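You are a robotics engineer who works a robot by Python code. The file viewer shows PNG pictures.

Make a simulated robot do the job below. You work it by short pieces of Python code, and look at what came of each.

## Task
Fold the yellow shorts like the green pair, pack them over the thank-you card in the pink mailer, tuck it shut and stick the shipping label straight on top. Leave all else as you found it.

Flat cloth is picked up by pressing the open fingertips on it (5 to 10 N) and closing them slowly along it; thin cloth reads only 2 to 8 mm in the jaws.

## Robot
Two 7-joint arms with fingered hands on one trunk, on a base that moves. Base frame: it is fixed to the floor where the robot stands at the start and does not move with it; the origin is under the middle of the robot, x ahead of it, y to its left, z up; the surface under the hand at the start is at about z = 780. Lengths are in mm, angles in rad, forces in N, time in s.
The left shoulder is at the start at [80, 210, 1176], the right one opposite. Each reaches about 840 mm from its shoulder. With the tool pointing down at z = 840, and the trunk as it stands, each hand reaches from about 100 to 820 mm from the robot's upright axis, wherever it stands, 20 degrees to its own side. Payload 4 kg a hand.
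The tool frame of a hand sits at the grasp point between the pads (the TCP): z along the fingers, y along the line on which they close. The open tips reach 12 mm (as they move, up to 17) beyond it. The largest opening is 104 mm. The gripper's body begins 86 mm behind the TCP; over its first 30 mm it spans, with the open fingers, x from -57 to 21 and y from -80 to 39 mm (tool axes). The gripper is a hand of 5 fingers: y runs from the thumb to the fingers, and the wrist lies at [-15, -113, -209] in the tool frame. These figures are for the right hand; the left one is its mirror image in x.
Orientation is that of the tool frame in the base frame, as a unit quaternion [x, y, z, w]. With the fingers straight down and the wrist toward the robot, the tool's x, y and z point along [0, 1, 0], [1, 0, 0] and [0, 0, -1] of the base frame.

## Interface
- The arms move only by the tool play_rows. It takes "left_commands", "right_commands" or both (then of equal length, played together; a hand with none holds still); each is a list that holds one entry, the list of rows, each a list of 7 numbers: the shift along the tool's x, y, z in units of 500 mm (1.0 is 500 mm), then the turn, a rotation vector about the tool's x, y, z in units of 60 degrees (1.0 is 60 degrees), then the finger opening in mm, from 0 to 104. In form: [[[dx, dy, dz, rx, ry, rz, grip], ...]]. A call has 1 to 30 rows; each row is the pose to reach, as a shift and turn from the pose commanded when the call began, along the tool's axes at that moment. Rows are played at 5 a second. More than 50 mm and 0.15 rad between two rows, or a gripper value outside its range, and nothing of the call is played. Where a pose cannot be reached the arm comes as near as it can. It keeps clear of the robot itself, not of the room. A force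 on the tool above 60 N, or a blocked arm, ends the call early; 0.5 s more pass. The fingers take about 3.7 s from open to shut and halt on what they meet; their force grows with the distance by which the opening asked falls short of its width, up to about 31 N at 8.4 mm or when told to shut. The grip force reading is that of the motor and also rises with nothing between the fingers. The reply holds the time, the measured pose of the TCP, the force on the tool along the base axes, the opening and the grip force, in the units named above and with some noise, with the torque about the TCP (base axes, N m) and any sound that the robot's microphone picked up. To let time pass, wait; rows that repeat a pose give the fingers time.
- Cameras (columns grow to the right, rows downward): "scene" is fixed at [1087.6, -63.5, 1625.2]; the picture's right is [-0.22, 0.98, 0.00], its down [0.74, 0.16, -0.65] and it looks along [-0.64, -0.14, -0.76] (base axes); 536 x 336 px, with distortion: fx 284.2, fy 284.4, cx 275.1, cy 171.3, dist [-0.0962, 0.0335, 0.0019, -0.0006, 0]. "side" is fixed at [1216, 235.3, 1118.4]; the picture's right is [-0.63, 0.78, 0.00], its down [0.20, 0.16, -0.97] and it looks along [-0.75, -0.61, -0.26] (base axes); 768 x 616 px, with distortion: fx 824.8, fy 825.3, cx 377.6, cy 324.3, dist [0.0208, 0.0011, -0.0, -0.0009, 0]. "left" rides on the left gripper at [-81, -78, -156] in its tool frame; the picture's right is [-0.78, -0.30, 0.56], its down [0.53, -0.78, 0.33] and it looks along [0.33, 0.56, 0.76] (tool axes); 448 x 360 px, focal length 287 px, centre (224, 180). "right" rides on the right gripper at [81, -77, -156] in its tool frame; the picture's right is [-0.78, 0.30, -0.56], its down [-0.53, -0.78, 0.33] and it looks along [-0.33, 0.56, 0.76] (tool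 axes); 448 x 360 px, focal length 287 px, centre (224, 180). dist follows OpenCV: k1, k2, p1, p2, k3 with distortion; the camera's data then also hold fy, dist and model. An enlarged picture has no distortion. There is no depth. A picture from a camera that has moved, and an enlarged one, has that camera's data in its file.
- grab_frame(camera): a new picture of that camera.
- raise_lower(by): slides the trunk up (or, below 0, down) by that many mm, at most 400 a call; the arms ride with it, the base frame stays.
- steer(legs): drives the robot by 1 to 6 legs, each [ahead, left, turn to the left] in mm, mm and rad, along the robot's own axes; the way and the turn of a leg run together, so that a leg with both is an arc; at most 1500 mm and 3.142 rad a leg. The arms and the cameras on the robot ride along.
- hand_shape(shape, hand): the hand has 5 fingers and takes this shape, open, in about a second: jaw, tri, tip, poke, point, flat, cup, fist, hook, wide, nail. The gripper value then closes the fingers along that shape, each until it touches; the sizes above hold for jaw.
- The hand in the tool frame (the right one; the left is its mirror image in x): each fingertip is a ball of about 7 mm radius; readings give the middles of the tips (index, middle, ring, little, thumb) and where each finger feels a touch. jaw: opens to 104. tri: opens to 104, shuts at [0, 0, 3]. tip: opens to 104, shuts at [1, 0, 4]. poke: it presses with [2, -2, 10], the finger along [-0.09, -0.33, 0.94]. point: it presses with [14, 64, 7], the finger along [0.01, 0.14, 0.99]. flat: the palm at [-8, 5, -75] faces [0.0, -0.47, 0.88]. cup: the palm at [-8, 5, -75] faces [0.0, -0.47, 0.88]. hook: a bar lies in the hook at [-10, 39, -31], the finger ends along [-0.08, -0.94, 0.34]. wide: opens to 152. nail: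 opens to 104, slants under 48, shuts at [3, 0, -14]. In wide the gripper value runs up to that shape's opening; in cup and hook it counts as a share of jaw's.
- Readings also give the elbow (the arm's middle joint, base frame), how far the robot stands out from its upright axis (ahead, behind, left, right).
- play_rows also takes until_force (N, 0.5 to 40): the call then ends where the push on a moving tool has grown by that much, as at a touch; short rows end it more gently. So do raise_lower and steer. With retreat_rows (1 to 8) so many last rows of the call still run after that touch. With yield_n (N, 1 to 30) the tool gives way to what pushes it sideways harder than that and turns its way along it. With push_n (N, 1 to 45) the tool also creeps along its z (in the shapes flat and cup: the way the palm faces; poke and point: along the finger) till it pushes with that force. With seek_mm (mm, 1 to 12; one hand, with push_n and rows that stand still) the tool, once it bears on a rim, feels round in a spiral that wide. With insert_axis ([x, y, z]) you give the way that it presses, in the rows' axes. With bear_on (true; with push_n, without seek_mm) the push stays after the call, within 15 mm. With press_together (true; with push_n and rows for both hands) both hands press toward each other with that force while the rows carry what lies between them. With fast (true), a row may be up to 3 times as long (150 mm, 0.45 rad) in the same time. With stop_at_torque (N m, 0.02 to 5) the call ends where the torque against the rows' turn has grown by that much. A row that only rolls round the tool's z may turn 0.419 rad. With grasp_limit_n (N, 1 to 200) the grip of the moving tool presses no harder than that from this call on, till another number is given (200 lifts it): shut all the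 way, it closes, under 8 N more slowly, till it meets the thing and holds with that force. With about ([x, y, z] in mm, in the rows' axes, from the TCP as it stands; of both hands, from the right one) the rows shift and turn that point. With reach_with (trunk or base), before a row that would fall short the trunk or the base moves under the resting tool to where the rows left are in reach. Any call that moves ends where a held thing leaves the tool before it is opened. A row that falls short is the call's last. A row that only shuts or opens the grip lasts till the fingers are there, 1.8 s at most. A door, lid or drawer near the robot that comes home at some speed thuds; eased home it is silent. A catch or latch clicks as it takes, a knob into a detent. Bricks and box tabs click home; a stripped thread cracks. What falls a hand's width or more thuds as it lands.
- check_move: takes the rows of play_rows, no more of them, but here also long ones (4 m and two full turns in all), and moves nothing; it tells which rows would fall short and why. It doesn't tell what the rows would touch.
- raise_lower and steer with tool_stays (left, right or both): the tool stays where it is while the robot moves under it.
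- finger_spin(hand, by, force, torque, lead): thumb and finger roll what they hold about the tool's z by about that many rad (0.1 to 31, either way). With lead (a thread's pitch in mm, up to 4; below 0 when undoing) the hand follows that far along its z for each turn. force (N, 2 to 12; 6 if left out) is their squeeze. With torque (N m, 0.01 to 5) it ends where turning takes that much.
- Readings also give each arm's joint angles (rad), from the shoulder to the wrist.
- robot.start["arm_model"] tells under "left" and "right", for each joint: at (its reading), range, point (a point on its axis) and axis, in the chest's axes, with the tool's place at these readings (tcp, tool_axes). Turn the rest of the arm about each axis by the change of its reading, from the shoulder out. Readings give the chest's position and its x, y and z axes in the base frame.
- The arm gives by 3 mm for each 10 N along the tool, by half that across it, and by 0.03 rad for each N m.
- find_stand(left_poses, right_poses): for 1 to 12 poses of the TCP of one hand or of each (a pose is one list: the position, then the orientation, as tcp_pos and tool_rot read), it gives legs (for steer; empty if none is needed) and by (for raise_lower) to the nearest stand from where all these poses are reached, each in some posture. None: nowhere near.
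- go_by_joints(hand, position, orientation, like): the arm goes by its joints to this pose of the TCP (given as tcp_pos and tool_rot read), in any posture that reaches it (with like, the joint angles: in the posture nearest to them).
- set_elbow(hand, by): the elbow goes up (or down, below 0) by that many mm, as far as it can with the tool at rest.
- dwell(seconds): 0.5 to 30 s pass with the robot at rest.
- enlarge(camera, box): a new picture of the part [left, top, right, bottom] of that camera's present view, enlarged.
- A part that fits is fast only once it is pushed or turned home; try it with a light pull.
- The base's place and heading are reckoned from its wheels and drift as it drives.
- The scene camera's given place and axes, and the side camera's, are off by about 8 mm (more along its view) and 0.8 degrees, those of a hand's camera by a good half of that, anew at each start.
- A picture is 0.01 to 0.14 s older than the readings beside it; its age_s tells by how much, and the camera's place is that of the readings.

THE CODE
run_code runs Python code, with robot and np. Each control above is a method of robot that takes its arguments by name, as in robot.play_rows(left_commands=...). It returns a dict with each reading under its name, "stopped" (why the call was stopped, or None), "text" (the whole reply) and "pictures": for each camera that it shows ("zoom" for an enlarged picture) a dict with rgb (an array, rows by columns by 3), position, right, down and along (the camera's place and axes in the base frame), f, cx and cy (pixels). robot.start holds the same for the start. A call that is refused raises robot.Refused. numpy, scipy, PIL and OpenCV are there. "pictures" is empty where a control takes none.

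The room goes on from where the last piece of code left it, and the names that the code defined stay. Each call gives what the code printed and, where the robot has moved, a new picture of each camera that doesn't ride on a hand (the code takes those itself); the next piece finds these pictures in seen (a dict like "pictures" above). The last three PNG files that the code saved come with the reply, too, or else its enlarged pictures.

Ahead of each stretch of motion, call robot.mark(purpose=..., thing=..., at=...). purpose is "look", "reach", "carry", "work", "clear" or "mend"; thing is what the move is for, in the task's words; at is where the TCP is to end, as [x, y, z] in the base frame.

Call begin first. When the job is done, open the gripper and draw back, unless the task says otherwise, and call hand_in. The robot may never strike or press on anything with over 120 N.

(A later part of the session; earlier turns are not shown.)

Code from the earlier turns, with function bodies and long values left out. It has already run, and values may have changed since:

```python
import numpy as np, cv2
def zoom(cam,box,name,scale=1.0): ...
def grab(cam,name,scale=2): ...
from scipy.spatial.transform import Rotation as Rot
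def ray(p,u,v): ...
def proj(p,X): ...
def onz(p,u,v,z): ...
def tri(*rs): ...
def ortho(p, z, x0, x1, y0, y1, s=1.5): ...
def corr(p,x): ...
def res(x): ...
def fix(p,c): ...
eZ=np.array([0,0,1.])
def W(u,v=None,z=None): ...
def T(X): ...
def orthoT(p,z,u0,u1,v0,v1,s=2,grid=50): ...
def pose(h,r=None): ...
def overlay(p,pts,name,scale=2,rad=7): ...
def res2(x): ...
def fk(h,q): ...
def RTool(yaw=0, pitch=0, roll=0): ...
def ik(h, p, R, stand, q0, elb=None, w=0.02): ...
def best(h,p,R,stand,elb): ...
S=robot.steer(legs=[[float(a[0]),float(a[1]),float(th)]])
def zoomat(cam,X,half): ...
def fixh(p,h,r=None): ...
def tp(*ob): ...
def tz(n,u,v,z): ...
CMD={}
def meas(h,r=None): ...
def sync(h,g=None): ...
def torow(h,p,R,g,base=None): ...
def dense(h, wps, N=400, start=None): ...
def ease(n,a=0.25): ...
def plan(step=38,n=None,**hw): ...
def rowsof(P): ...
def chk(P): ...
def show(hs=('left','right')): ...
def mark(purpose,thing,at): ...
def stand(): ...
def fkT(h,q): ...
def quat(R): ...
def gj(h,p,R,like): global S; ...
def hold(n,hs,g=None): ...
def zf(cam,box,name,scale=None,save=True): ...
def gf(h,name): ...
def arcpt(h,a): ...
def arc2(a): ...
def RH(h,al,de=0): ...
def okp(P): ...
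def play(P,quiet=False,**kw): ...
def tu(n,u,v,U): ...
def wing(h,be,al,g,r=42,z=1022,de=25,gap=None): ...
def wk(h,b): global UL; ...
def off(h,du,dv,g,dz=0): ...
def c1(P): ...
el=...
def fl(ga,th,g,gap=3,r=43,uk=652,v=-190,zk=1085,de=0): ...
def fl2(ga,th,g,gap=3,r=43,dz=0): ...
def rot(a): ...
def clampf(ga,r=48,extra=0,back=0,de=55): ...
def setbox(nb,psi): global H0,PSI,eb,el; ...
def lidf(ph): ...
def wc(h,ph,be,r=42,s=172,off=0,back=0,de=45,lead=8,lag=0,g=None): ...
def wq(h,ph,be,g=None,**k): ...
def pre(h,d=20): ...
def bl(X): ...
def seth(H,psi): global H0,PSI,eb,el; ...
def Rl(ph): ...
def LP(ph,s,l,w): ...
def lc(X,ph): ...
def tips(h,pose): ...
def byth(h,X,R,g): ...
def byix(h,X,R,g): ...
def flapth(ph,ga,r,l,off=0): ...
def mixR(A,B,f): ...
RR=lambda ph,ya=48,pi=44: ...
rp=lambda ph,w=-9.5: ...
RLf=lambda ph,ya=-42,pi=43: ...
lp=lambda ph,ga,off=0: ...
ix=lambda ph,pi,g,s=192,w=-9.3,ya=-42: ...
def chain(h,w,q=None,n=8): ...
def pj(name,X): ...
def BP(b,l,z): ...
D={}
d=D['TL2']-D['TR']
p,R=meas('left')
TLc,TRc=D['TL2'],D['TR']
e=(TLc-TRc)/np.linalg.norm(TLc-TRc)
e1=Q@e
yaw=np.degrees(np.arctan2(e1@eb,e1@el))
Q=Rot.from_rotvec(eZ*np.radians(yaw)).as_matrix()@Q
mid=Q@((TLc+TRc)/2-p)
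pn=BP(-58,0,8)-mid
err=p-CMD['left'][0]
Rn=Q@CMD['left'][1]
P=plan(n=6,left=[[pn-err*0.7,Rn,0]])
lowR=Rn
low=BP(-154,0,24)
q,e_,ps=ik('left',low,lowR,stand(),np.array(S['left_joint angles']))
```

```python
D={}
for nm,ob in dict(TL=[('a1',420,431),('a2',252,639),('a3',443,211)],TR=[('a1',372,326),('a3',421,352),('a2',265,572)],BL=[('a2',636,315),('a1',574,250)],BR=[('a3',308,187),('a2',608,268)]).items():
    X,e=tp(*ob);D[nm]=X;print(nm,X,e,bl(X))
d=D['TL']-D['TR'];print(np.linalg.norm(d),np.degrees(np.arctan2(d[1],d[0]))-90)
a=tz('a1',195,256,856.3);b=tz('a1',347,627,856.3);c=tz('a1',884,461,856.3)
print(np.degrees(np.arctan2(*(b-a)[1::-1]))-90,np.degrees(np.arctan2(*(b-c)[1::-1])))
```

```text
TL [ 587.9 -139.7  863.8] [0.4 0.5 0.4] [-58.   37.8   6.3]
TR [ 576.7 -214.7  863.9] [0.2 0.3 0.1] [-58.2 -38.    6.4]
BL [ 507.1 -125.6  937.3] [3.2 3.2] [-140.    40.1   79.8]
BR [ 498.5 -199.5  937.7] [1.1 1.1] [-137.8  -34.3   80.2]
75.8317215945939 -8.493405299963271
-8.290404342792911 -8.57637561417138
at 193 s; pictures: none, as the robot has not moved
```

```python
p,R=meas('left');off=CMD['left'][0]-p;RL=CMD['left'][1]
lw=[[BP(-125.8,0,70)+off,RL,0]]
for z in (60,48,36,25):
    c=98.0-(70-z)*0.05
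    lw.append([BP(-58-np.sqrt(c*c-(z+1)**2),0,z)+off,RL,0])
print([bl(w[0]-off) for w in lw])
RS=RTool(66,-8,0)
RS=Rot.from_rotvec(RS[:,1]*np.radians(0)).as_matrix()@RS
rr=byix('right',BP(-92,4,30),RS,30)
Fl,_=dense('left',lw);Fr,_=dense('right',[[CMD['right'][0]+el*35-eb*8,RS,30],rr])
n=13;ss=np.array(ease(n))
P={'left':[Fl(min(1,s)) for s in list(ease(10))+[1]*3],'right':[Fr(min(1,s)) for s in [0]*4+list(ease(9))]}
for a,b in zip(P['left'],P['right']): print(bl(a[0]-off),bl(tips('right',b)[0]))
print(c1(P),[bl(t) for t in tips('right',rr)])
mark('carry','shipping label',lw[-1][0])
r=play(P)
print(bl(meas('left')[0]))
zf('side',[320,190,500,330],'a2');zf('scene',[180,90,260,160],'a1');gf('right','a3');None
```

```text
[array([-125.8,    0. ,   70. ]), array([-134.1,   -0. ,   60. ]), array([-141.6,    0. ,   48. ]), array([-146.9,   -0. ,   36. ]), array([-150.2,    0. ,   25. ])]
[-125.8   -0.2   74.6] [-72.6 -73.6  55. ]
[-125.8    0.    69.8] [-72.6 -73.6  55. ]
[-129.9    0.1   64.1] [-72.6 -73.6  55. ]
[-135.1   -0.    58.5] [-72.6 -73.6  55. ]
[-139.2    0.    52.3] [-73.6 -69.1  54.9]
[-142.7   -0.    45.9] [-75.5 -60.3  54.6]
[-145.7    0.    39.2] [-78.2 -48.7  54.3]
[-148.1   -0.    32.4] [-80.9 -37.6  54.2]
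[-149.5   -0.    27.6] [-83.6 -26.9  52.1]
[-150.2    0.    25. ] [-86.3 -16.6  46.9]
[-150.2    0.    25. ] [-89.   -6.6  39.6]
[-150.2    0.    25. ] [-91.    0.5  33.4]
[-150.2    0.    25. ] [-92.   4.  30.]
13 every row is in reach [array([-92.,   4.,  30.]), array([-75.6,  -0.6,  30. ]), array([-59.1,  -4.7,  34. ]), array([-43.7,  -5.1,  46.6]), array([-98. , -39.4,  37.1])]
t 196.5 stopped: None
left [ 490.8 -163.2  882.8] err [ 0.2 -0.7 -3.4] 0.019 F [-1.6  6.  -0.9] grip 1.1 9.9 elb [120. 202. 892.] q [ 1.2  -0.37 -2.2   1.28 -2.13 -0.68  1.97]
right [ 546.3 -190.4  894.2] err [ 0.1 -0.3 -0.3] 0.007 F [-0.2 -2.7 -0.5] grip 31.3 0.1 elb [ 267. -336.  975.] q [ 1.08  0.87 -1.03  1.64  1.24 -1.7  -0.84]
  | left_touch: [[-6.6, 0.9, 3.8], [10.9, 0.7, 1.6], -, -, [-0.2, 0.1, 3.3]]
  | left joints allow a turn about the tool's z of: [1.92, -2.094]
  | right joints allow a turn about the tool's z of: [1.92, -2.443]
[-150.7    0.6   25.3]
at 197 s; pictures: scene, side, a2.png, a1.png, a3.png
```

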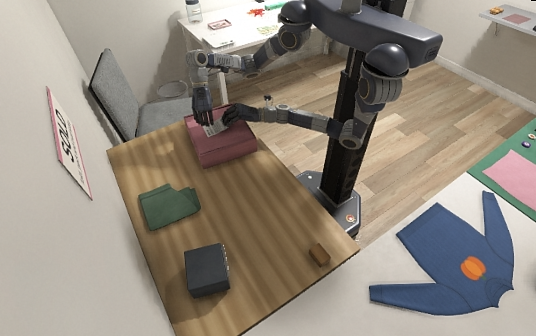

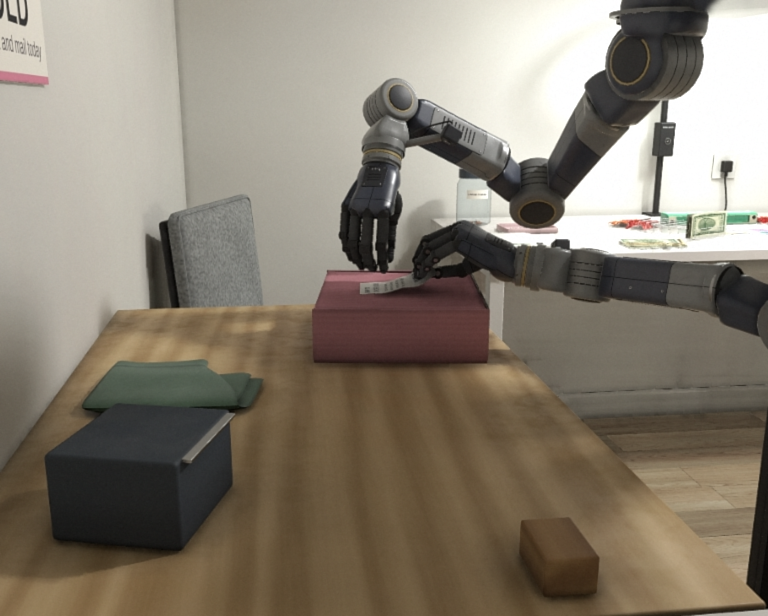

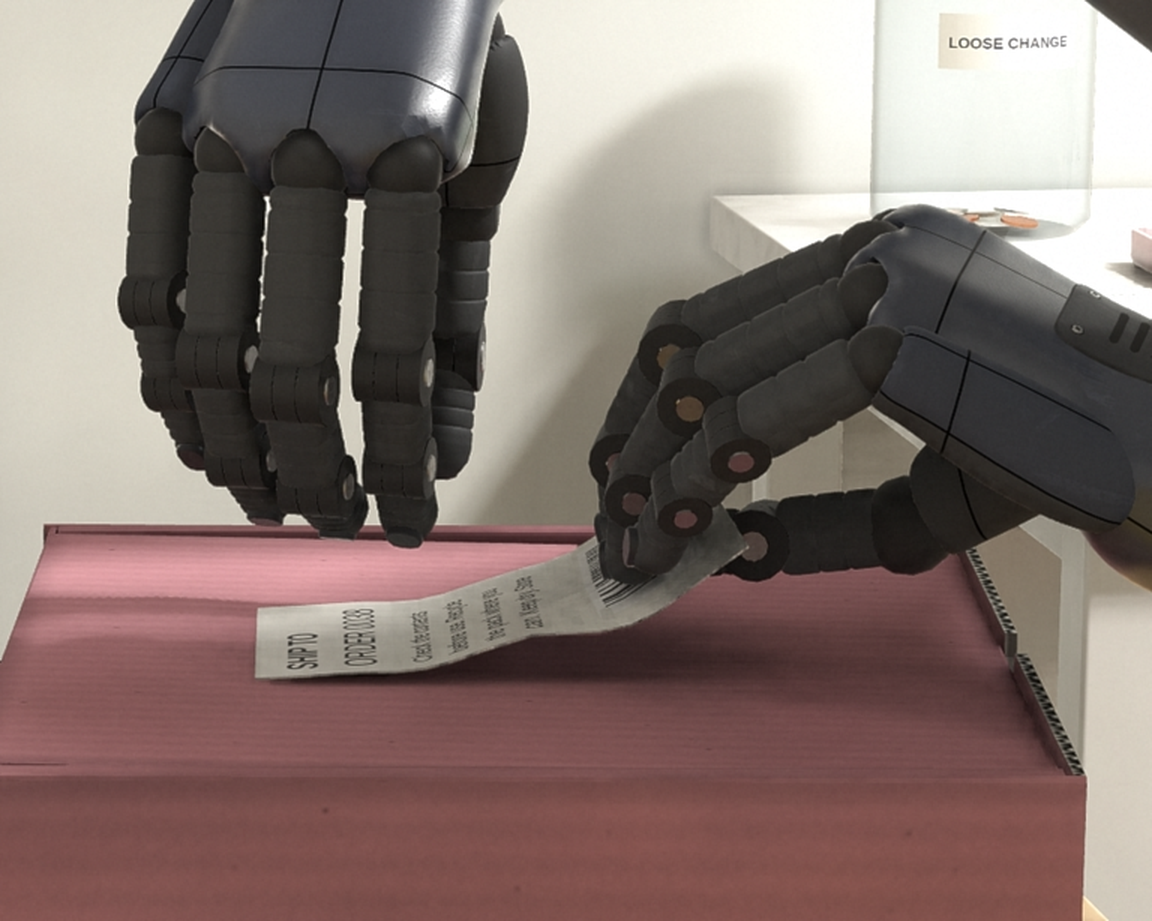

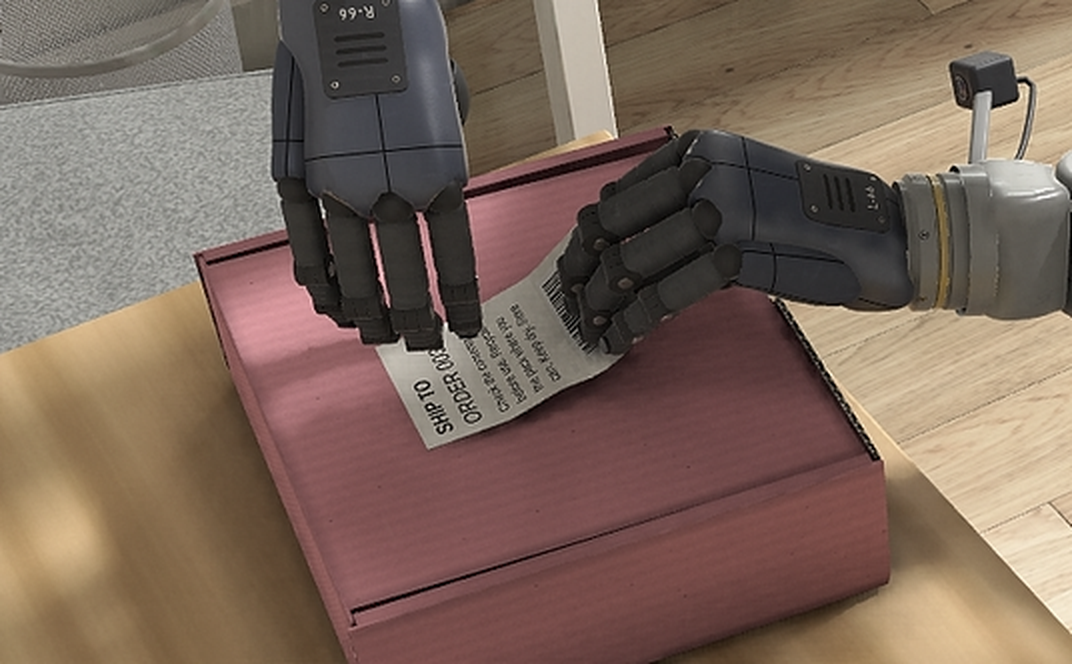

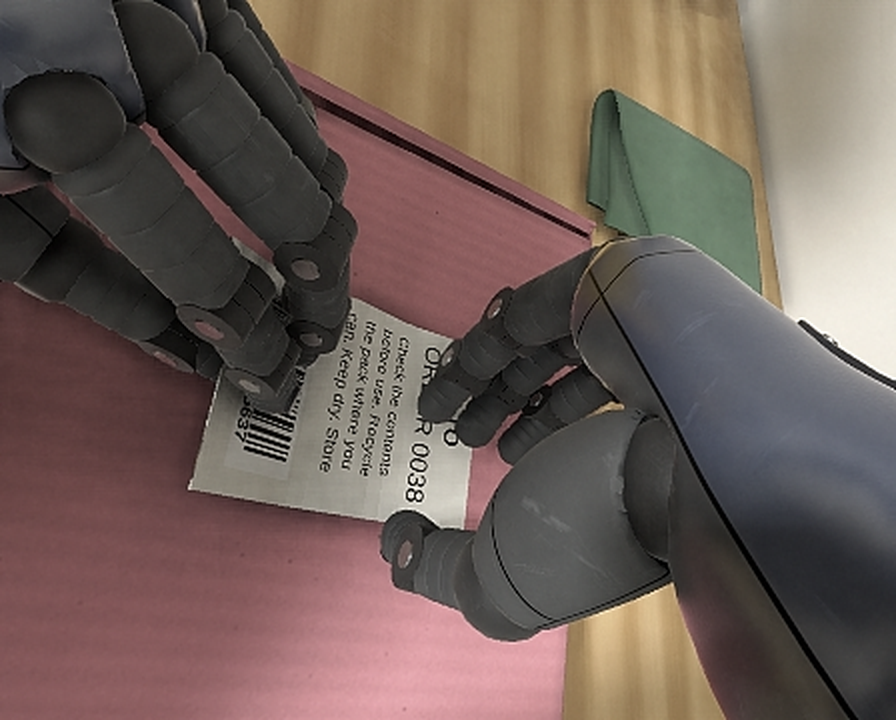

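```python
D={}
for nm,ob in dict(TL=[('a1',428,449),('a2',255,677)],TR=[('a2',257,608),('a3',465,530)],BL=[('a2',749,549),('a3',233,238)],BR=[('a3',188,489),('a2',728,508)]).items():
    X,e=tp(*ob);D[nm]=X;print(nm,X,e,bl(X))
d=D['TL']-D['TR'];print(np.linalg.norm(d),np.degrees(np.arctan2(d[1],d[0]))-90)
a=tz('a1',428,449,857);b=tz('a1',377,346,857);print('scene far edge',np.degrees(np.arctan2(*(a-b)[1::-1]))-90)
a=tz('a3',465,530,857);b=tz('a3',472,450,857);print('cam far edge',np.degrees(np.arctan2(*(b-a)[1::-1]))-90)
a=tz('a3',594,235,857);b=tz('a3',565,660,857);print('cam hinge',np.degrees(np.arctan2(*(a-b)[1::-1]))-90)
```

```text
TL [ 587.9 -134.6  856.7] [0. 0.] [-58.7  42.9  -0.8]
TR [ 579.4 -211.2  856.2] [0.3 0.3] [-56.1 -34.1  -1.3]
BL [ 477.6 -126.6  884.8] [0.2 0.2] [-169.    34.9   27.3]
BR [ 471.6 -199.9  880.2] [3.9 3.9] [-164.4  -38.5   22.7]
77.0717847204799 -6.331982005385342
scene far edge -7.294196308540876
cam far edge -5.492324557127432
cam hinge -8.331139351990572
at 197 s; pictures: none, as the robot has not moved
```

```python
Qz=Rot.from_rotvec(eZ*np.radians(-2.6)).as_matrix()
piv=BP(-85,3,0)
pl=piv+Qz@(CMD['left'][0]-piv)
rr=byix('right',BP(-88,8,15),RS,30)
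P=plan(n=4,left=[[pl,Qz@CMD['left'][1],0]],right=[rr])
print(c1(P))
mark('carry','shipping label',pl)
r=play(P)
zf('side',[320,190,500,330],'a2');zf('scene',[180,90,260,160],'a1');gf('right','a3');None
```

```text
4 every row is in reach
t 197.6 stopped: None
left [ 491.2 -160.6  883.3] err [ 0.2 -1.1 -2.9] 0.018 F [-1.9  5.5 -0.5] grip 1.1 9.8 elb [122. 212. 889.] q [ 1.19 -0.34 -2.19  1.31 -2.11 -0.63  1.98]
right [ 550.7 -186.9  878.7] err [-0.  -0.2 -0.8] 0.008 F [ 0.3 -2.1  1.4] grip 31.3 0.0 elb [ 267. -331.  970.] q [ 1.07  0.85 -1.05  1.61  1.21 -1.67 -0.86]
  | left_touch: [[-6.5, 1.1, 3.1], [11.0, 0.6, 1.9], -, -, [0.6, 0.1, 2.5]]
  | left joints allow a turn about the tool's z of: [2.094, -2.443]
  | right joints allow a turn about the tool's z of: [2.094, -2.443]
at 198 s; pictures: scene, side, a2.png, a1.png, a3.png
```

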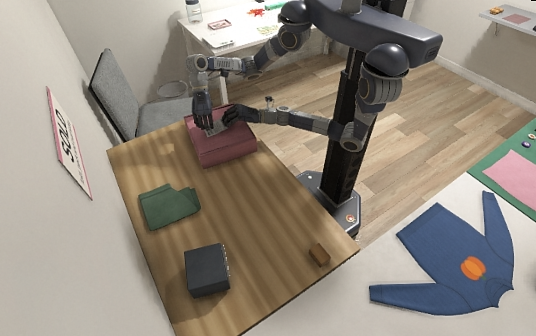

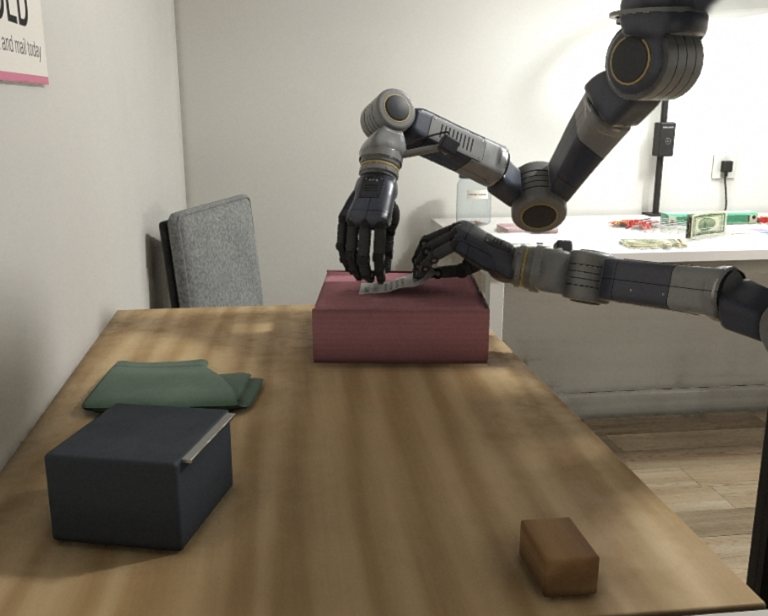

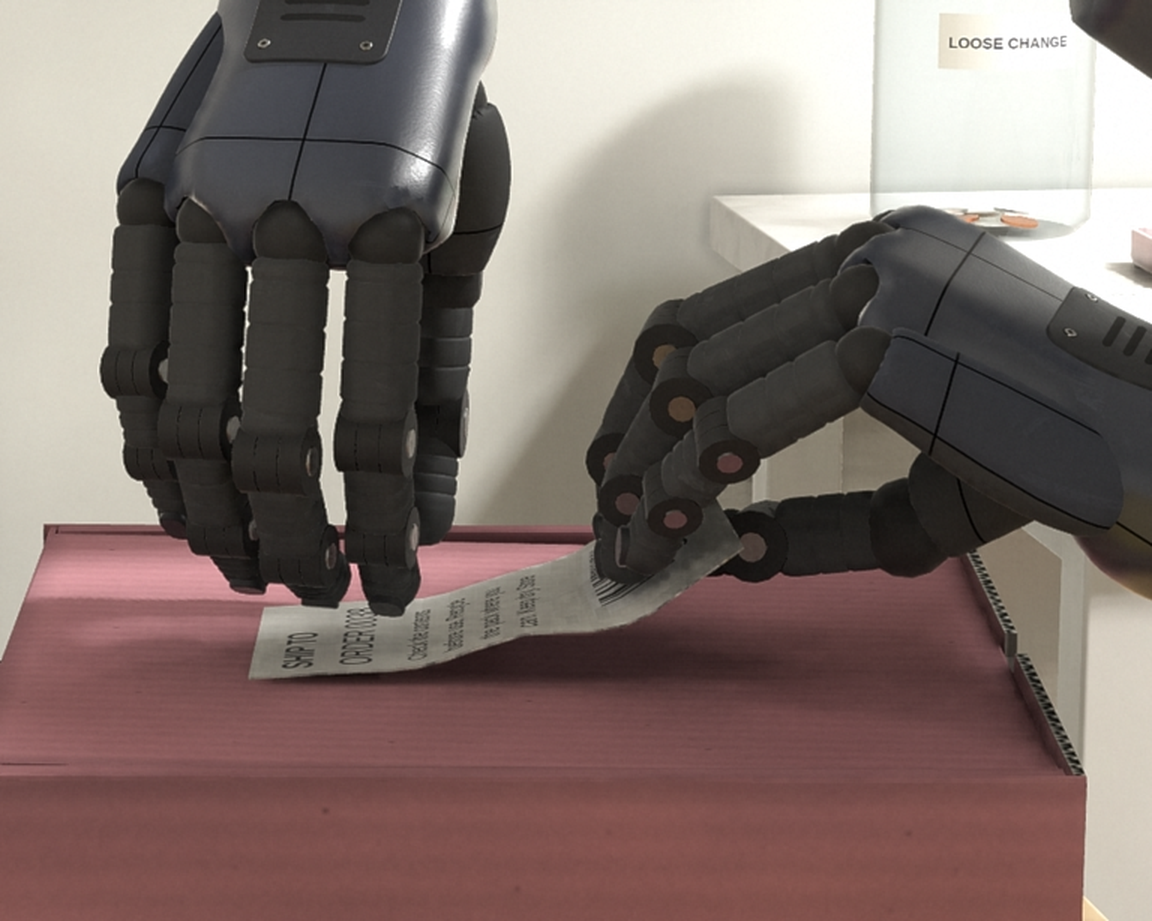

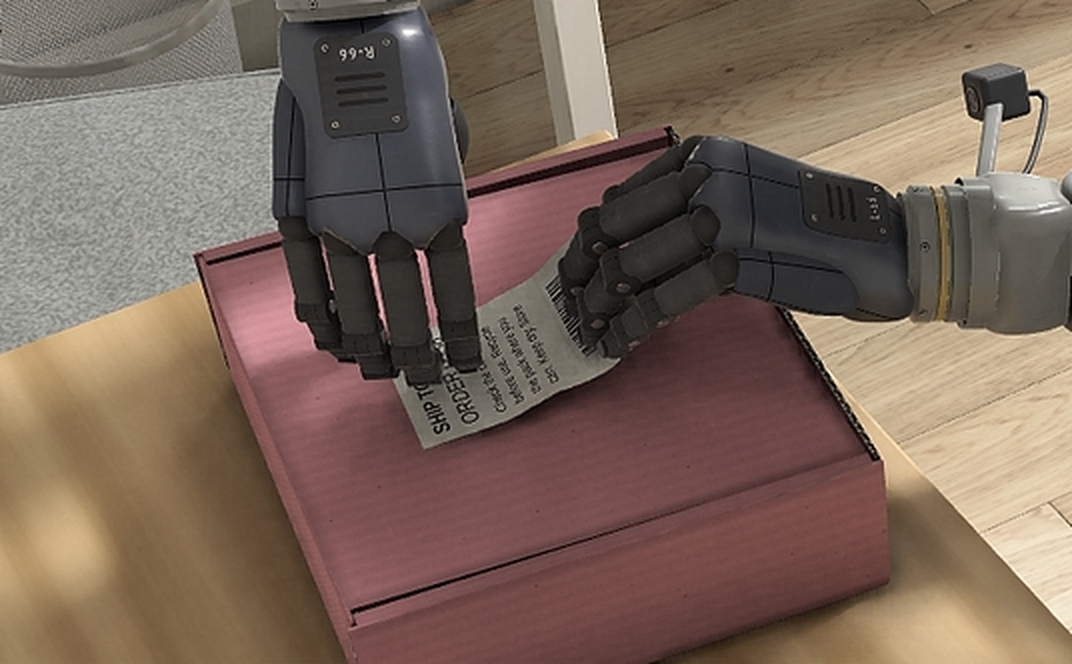

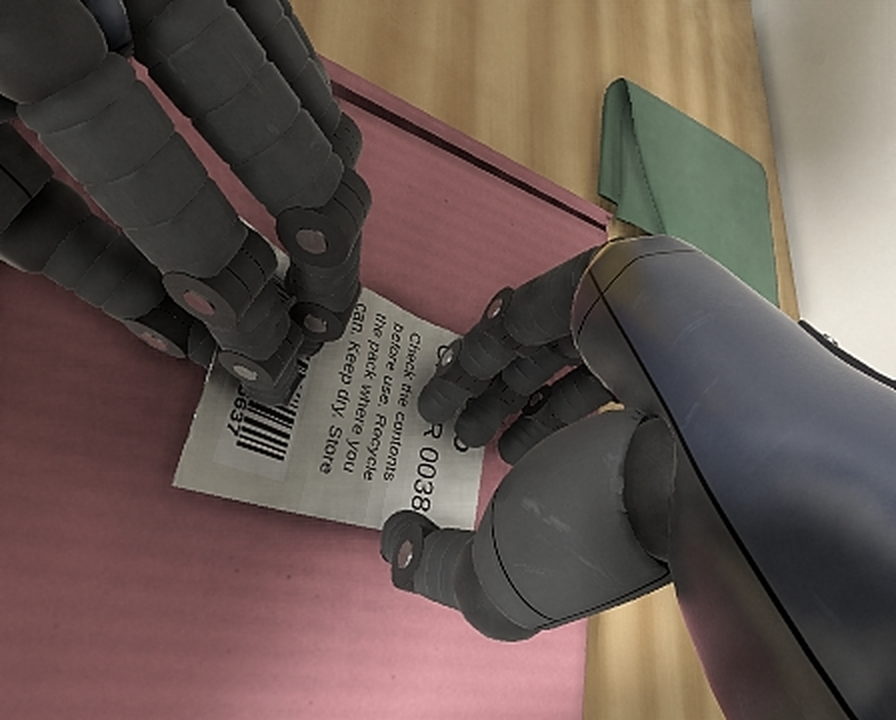

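```python
D={}
for nm,ob in dict(TL=[('a1',424,448),('a2',248,678)],TR=[('a2',263,607),('a3',474,532)],BL=[('a2',743,549),('a3',243,219)],BR=[('a3',173,486),('a2',722,508)]).items():
    X,e=tp(*ob);D[nm]=X;print(nm,X,e,bl(X))
d=D['TL']-D['TR'];ang=np.degrees(np.arctan2(d[1],d[0]))-90;print(np.linalg.norm(d),ang)
if abs(ang-PSI)<1.5:
    p,R,g=CMD['right']
    P={'right':[(p-eZ*d,R,g) for d in (3,6,8,10,12,14,16,18)]}
    mark('work','shipping label',p-eZ*11)
    r=play(P,until_force=8)
    print([bl(meas('right')[0]+meas('right')[1]@np.array(t)) for t in S['right_fingertips']])
    zf('side',[320,190,500,330],'a2');gf('right','a3')
```

```text
TL [ 589.1 -136.8  856.1] [0.2 0.2] [-57.2  40.9  -1.4]
TR [ 578.  -207.9  856.9] [0. 0.] [-57.9 -31.1  -0.6]
BL [ 480.7 -124.1  885.4] [1.4 1.4] [-166.3   37.8   27.9]
BR [ 472.3 -196.7  880.6] [2.4 2.4] [-164.1  -35.3   23.1]
71.96568626783184 -8.873284227210107
t 199.6 stopped: stopped in row 8 (right hand): the force on the tool changed by as much as was asked; the commanded pose now lies on the row's line, as far along as the tool got
right [ 551.5 -186.9  871. ] err [ 0.8 -0.1  9.5] 0.008 F [ 0.5 -1.9  3.4] grip 29.4 0.1 elb [ 265. -328.  967.] q [ 1.07  0.83 -1.06  1.6   1.19 -1.66 -0.87]
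  | left_touch: [[-6.6, 0.8, 2.4], [9.6, 0.0, 3.2], -, -, [0.2, 0.1, 2.8]]
  | right_touch: [[8.3, 22.9, 11.4], -, -, -, -]
  | right joints allow a turn about the tool's z of: [2.094, -2.443]
  | stopped in row 8 (right hand): the force on the tool changed by as much as was asked; the commanded pose now lies on the row's line, as far along as the tool got
[array([-87.2,   8.1,   6.7]), array([-70.3,   2.5,   6.4]), array([-54.2,   0.3,   9.1]), array([-38.6,   0.2,  21.7]), array([-93.9, -36.5,  14.3])]
at 200 s; pictures: scene, side, a2.png, a3.png
```

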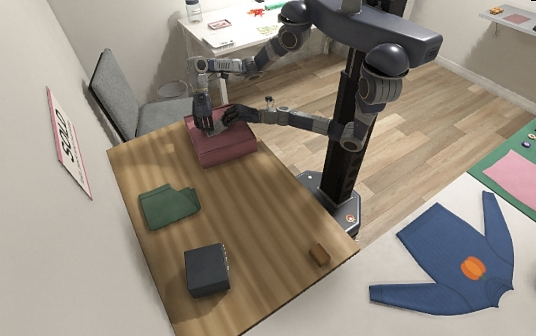

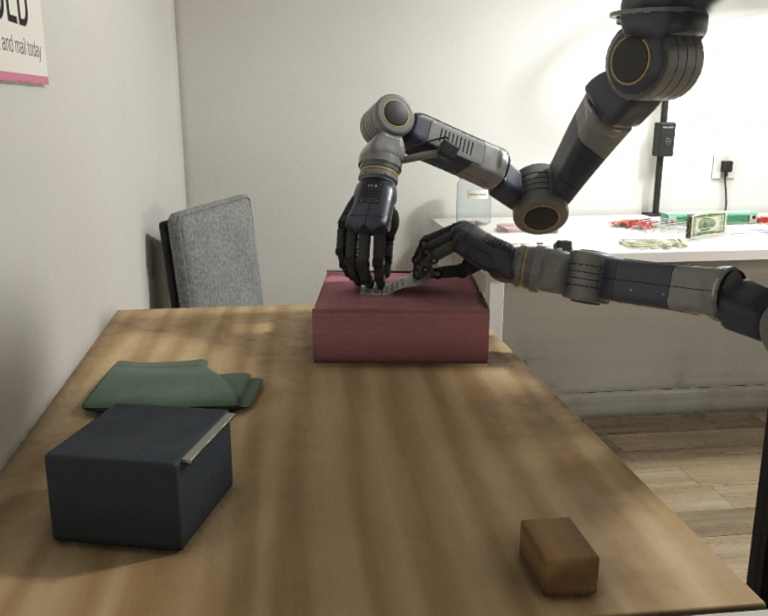

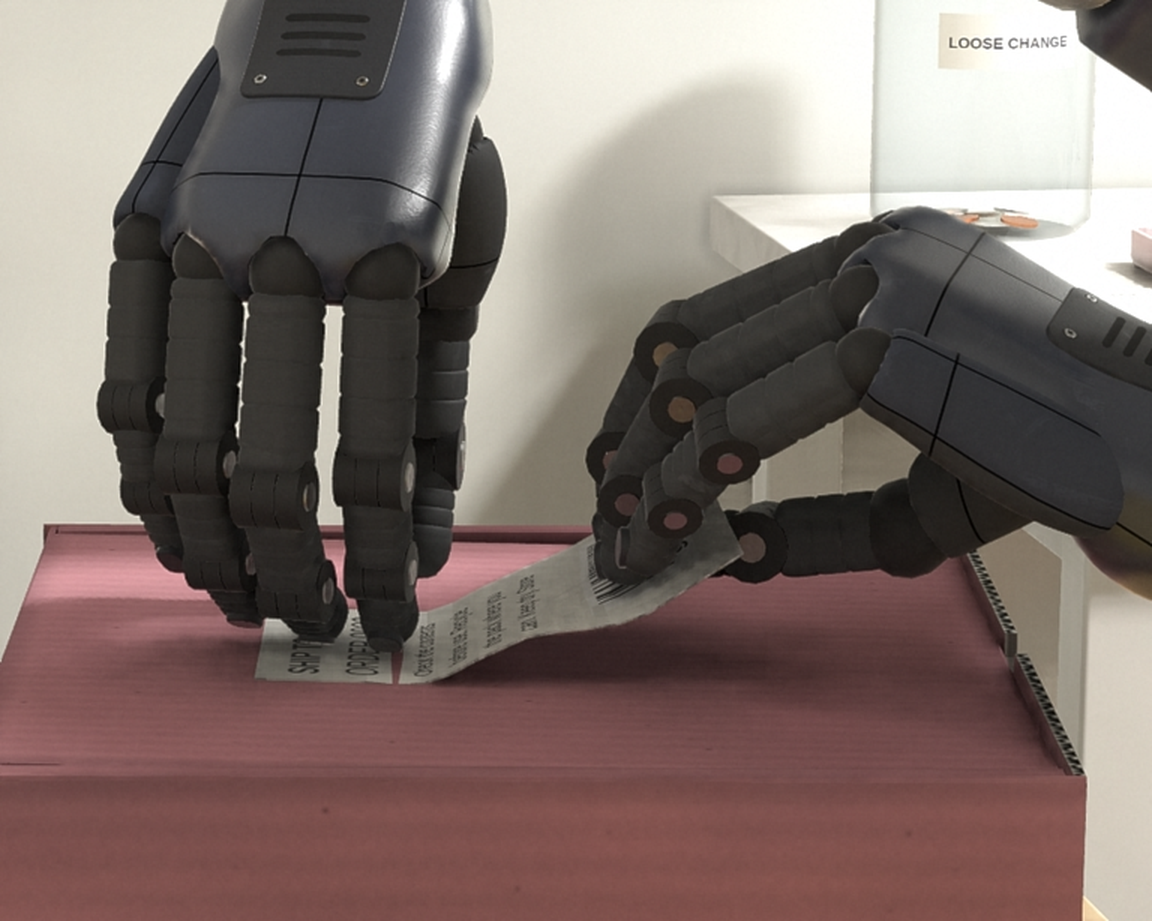

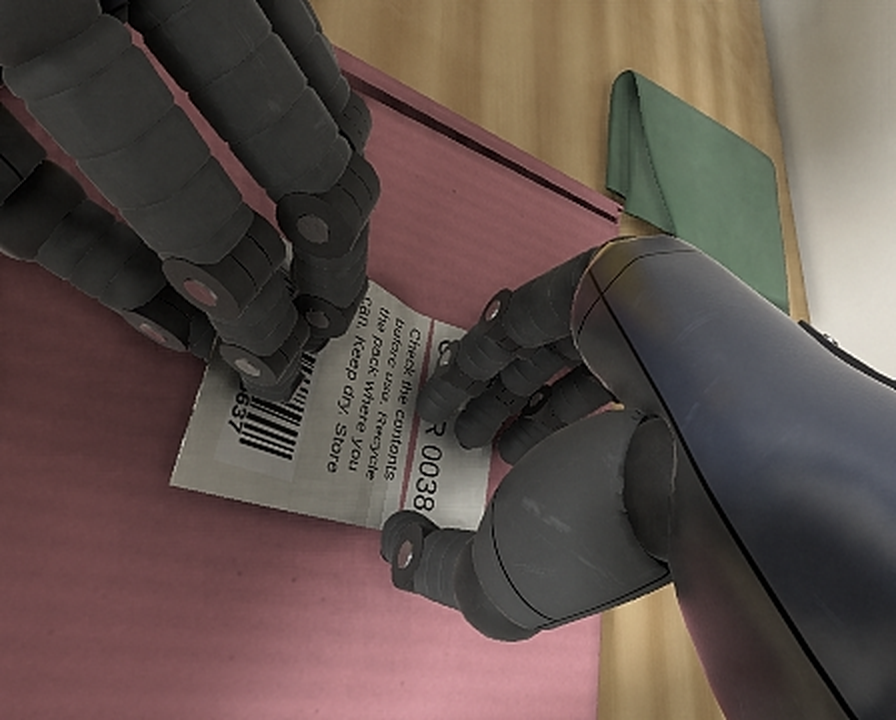

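```python
sync('right',30)
p,R,g=CMD['left']
bk_=-(eb*0.96-el*0.28)
P={'left':[(p,R,8),(p+eZ*1,R,14),(p+bk_*5+eZ*2,R,17),(p+bk_*14+eZ*2,R,18),(p+bk_*26+eZ*3,R,18),(p+bk_*38+eZ*6,R,18),(p+bk_*46+eZ*12+el*4,R,18),(p+bk_*50+eZ*18+el*8,R,18)]}
t=c1(P);print(t)
if 'every row' in t:
    mark('clear','shipping label',P['left'][-1][0])
    r=play(P)
    zf('side',[320,190,500,330],'a2');zf('scene',[180,90,260,160],'a1');gf('right','a3')
```

```text
8 every row is in reach
t 202.1 stopped: None
left [ 447.6 -132.2  901.7] err [ 0.9 -1.4 -2.5] 0.018 F [-2.   4.9 -1.2] grip 17.3 0.0 elb [127. 263. 879.] q [ 0.89 -0.19 -2.11  1.51 -1.85 -0.78  1.79]
  | left_touch: [-, -, -, -, [-0.6, -9.7, 1.9]]
  | right_touch: [[7.5, 23.4, 11.5], [-15.2, 19.7, 12.1], -, -, -]
  | left joints allow a turn about the tool's z of: [0.698, -0.698]
at 202 s; pictures: scene, side, a2.png, a1.png, a3.png
```

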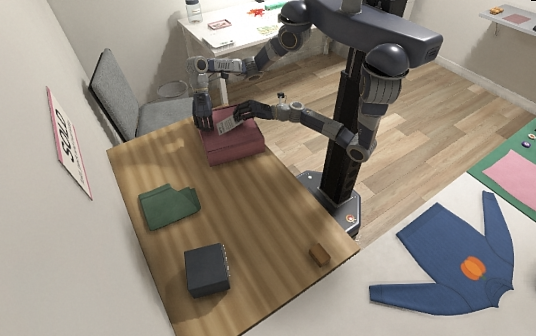

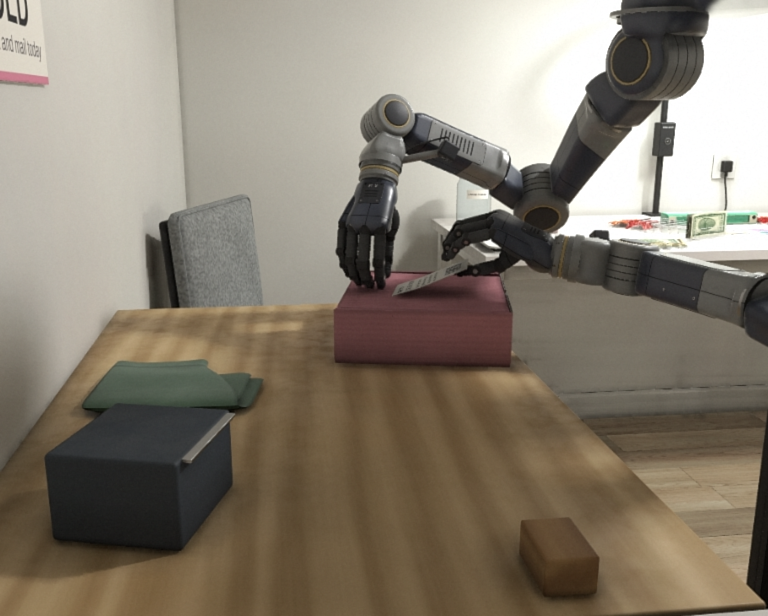

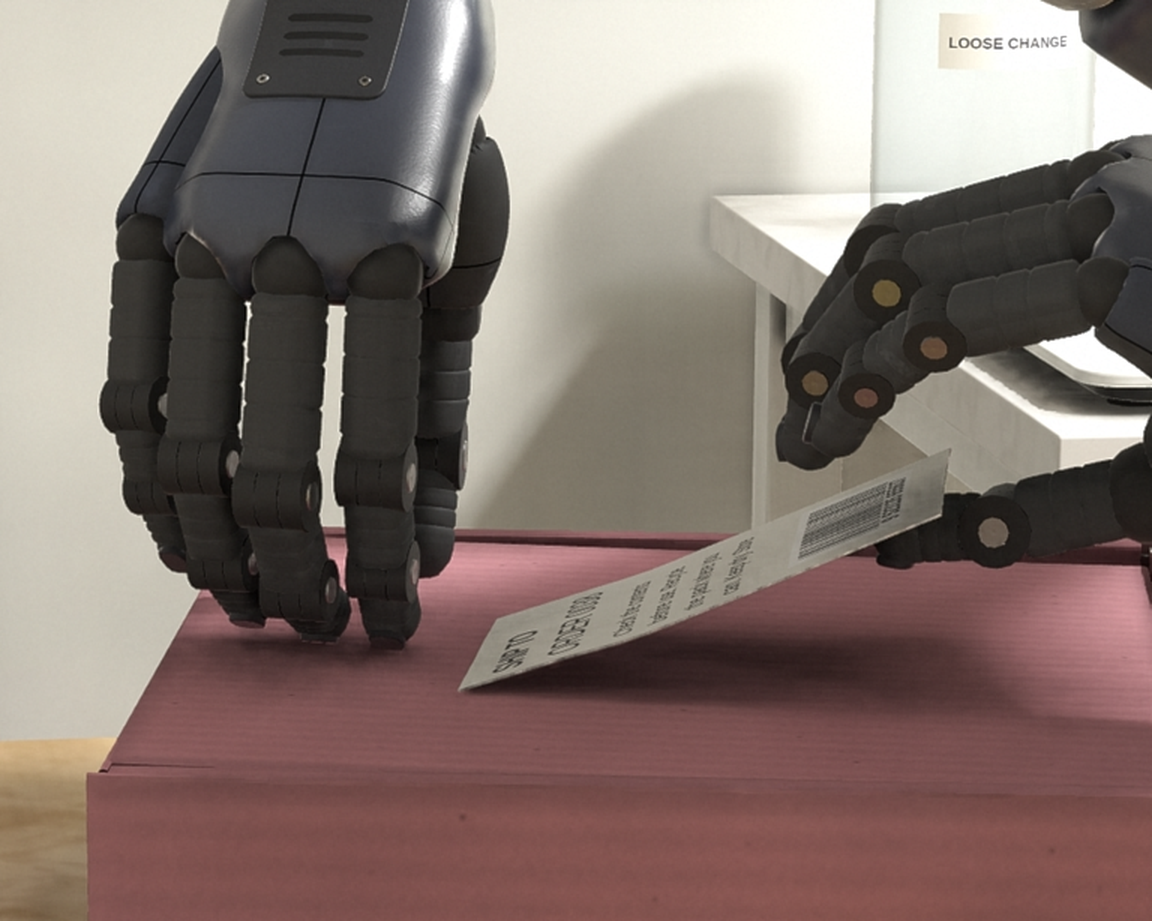

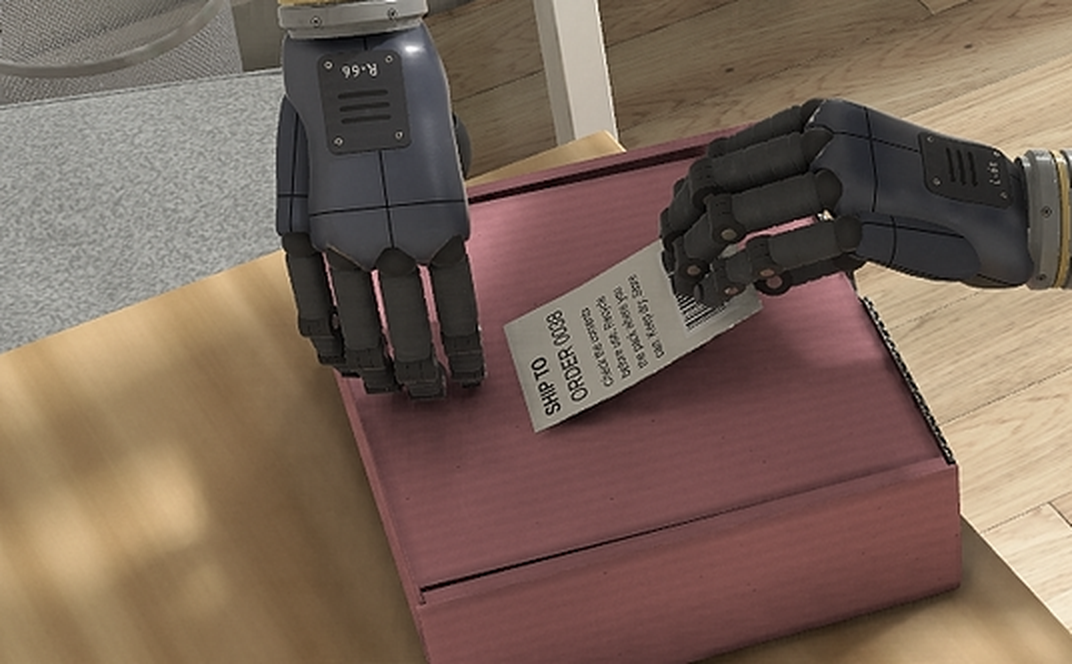

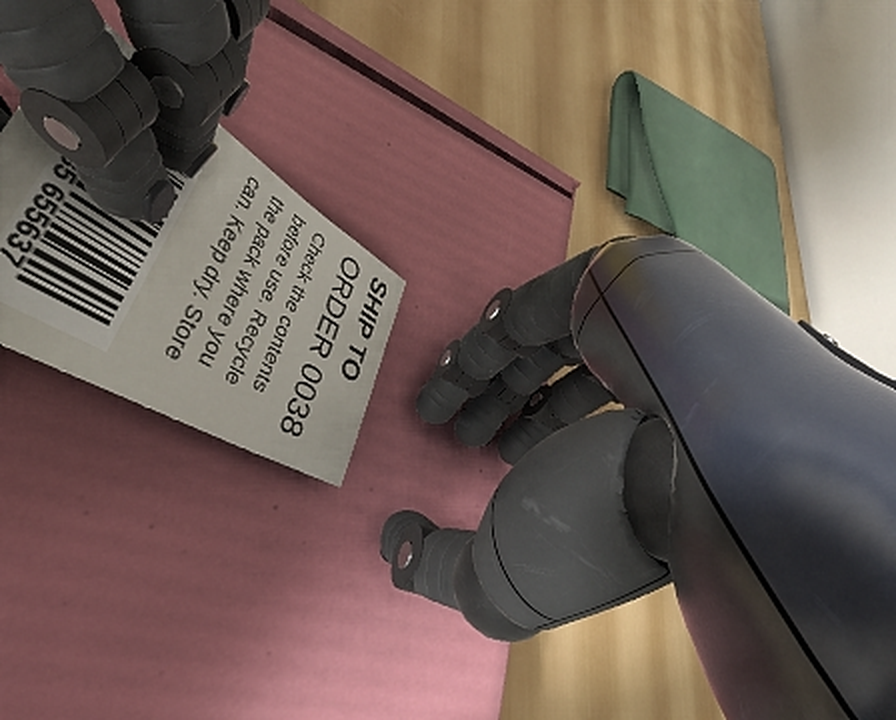

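```python
D={}
for nm,ob in dict(TL=[('a1',535,432),('a2',459,690),('a3',405,279)],TR=[('a1',503,326),('a2',496,619),('a3',342,487)],BL=[('a1',762,305),('a2',941,516)],nbt=[('a1',419,606),('a2',88,774),('a3',579,181)],nft=[('a1',958,466)]).items():
    if len(ob)>1: X,e=tp(*ob)
    else: X,e=tz(*ob[0],856.5),0
    D[nm]=X;print(nm,X,e,bl(X))
p,R=meas('left');print([bl(p+R@np.array(t)) for t in S['left_fingertips']])
print(S['right_contact_force'],S['left_contact_force'])
zf('side',[430,240,520,300],'b2');gf('left','a4')
zf('side',[320,230,540,380],'b3');None
```

```text
TL [ 543.8 -120.   855.7] [0.4 0.1 0.4] [-104.4   51.    -1.8]
TR [ 524.4 -194.2  855.1] [0.7 0.4 0.6] [-112.9  -25.3   -2.4]
BL [441.5 -94.6 897.6] [0. 0.] [-209.3   61.3   40.1]
nbt [631.2 -49.9 856.5] [0.3 0.7 0.5] [-28.1 132.9  -1. ]
nft [402.    0.  856.5] 0 [-262.1  149.2   -1. ]
[array([-188.1,   17.8,   57. ]), array([-183.1,   33.9,   54.4]), array([-180.7,   51.6,   54.3]), array([-184.2,   69.1,   59.6]), array([-204.6,   23.6,   28.2])]
[0.1, -1.5, 4.8] [2.0, 4.9, -1.2]
at 202 s; pictures: b2.png, a4.png, b3.png
```

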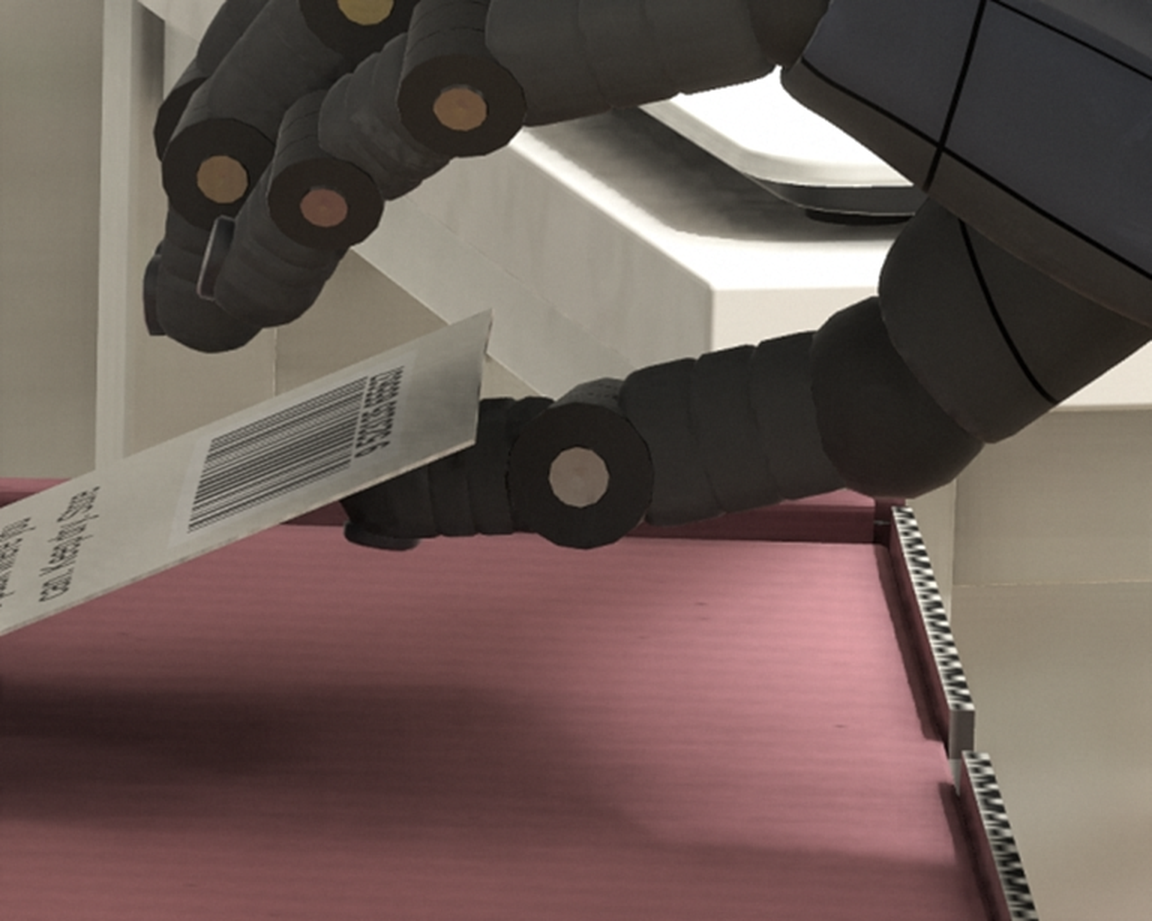

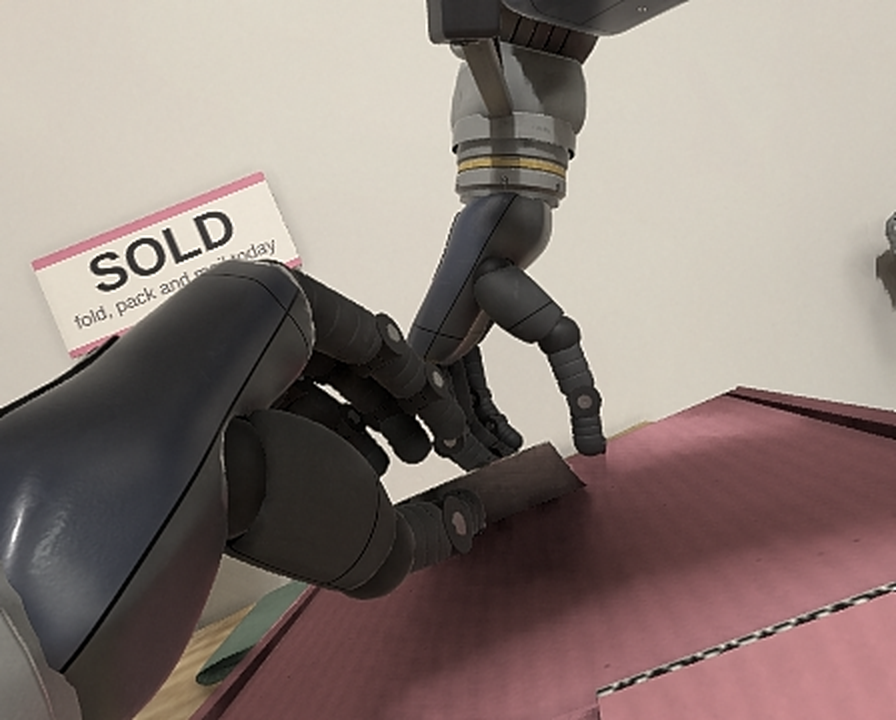

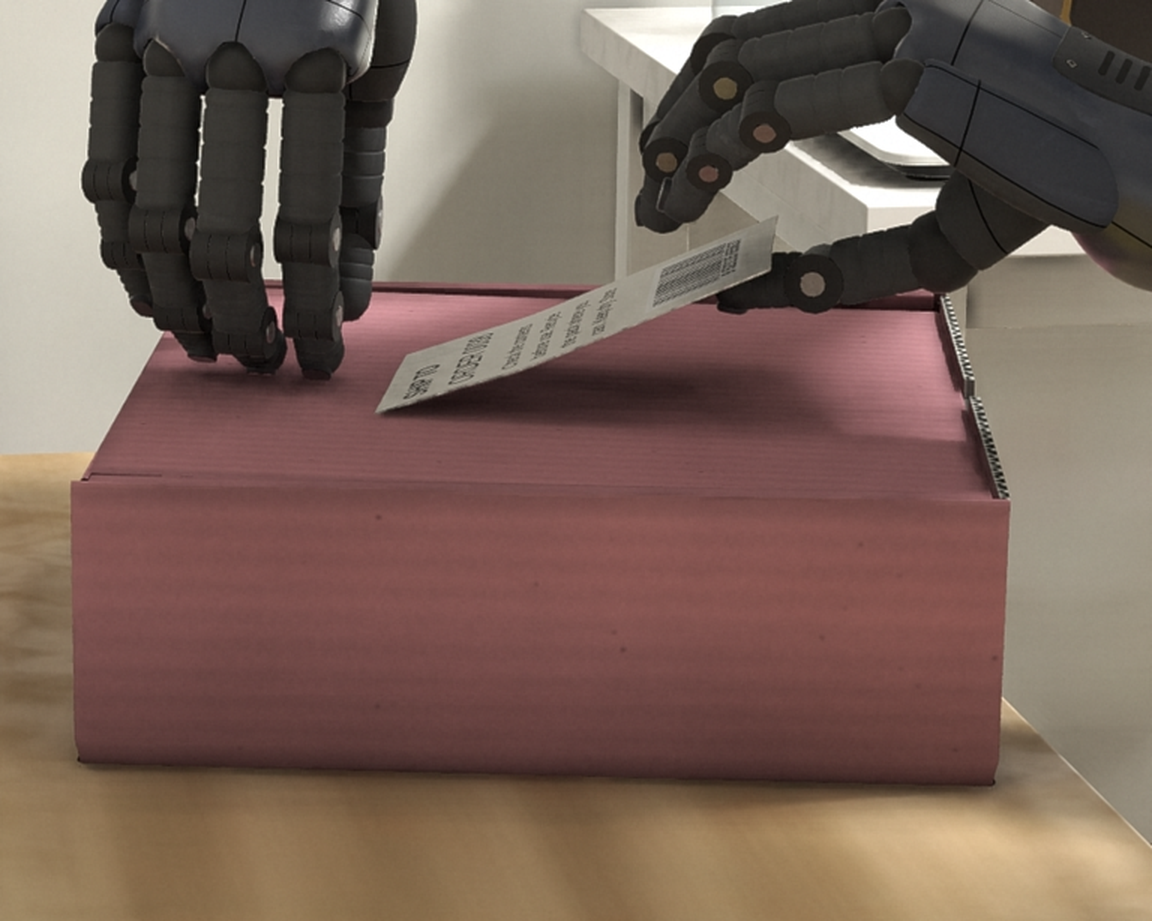

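```python
seth((601.5,-178.8,857.5),-12.3)
for k in('TL','TR','BL'): print(k,bl(D[k]))
p,R=meas('left');th=p+R@np.array(S['left_fingertips'][4]);print('thumb',bl(th))
RL=CMD['left'][1]
thc=tips('left',CMD['left'])[4];offt=thc-th
l1=byth('left',BP(-161,7,13)+offt,RL,38)
sync('right',30)
pr=CMD['right'][0];print([bl(t) for t in tips('right',CMD['right'])])
RS=RTool(66,-8,0)
rr=byix('right',BP(-92,10,24),RS,30)
Fl,_=dense('left',[l1]);Fr,_=dense('right',[[pr+eZ*16,RS,30],rr])
P={'left':[Fl(min(1,s)) for s in ease(7)],'right':[Fr(min(1,s)) for s in ease(7)]}
t=c1(P);print(t)
for a,b in zip(P['left'],P['right']): print(bl(tips('left',a)[4]-offt),bl(tips('right',b)[0]))
if 'every row' in t:
    mark('mend','shipping label',l1[0])
    r=play(P)
    zf('side',[340,220,520,340],'a2');zf('scene',[190,90,270,160],'a1');gf('right','a3')
```

```text
TL [-68.9  45.2  -1.8]
TR [-72.  -31.5  -2.4]
BL [-174.3   48.2   40.1]
thumb [-166.9   10.8   28.2]
[array([-49.1,   3.4,   6.4]), array([-32.5,  -0.2,   6.3]), array([-15.7,  -3.2,  10.2]), array([-0.2, -2.6, 22.7]), array([-52.2, -40.4,  13.3])]
7 every row is in reach
[-166.4   10.5   27. ] [-49.1   3.3  12.3]
[-165.5    9.9   24.6] [-49.2   3.3  21.7]
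[-164.5    9.3   21.9] [-51.2   3.6  22.9]
[-163.4    8.6   19.2] [-58.6   4.8  23.5]
[-162.4    7.9   16.5] [-70.7   6.7  23.9]
[-161.4    7.3   14.2] [-84.5   8.8  24. ]
[-161.    7.   13.] [-92.  10.  24.]
t 203.9 stopped: None
left [ 457.4 -137.7  895.1] err [ 0.7 -1.1 -2.5] 0.018 F [-1.6  5.4 -0.7] grip 37.0 0.0 elb [123. 252. 881.] q [ 0.95 -0.22 -2.11  1.47 -1.91 -0.74  1.84]
right [ 510.2 -171.5  887.4] err [-0.4 -0.2 -1.1] 0.005 F [ 2.6 -2.5 -0.7] grip 30.8 0.0 elb [ 243. -323.  954.] q [ 1.15  0.77 -1.07  1.8   1.18 -1.74 -0.79]
  | left_touch: [-, -, -, -, [-0.1, -20.4, 1.8]]
  | left joints allow a turn about the tool's z of: [0.698, -0.698]
  | right joints allow a turn about the tool's z of: [1.92, -2.793]
at 204 s; pictures: scene, side, a2.png, a1.png, a3.png
```

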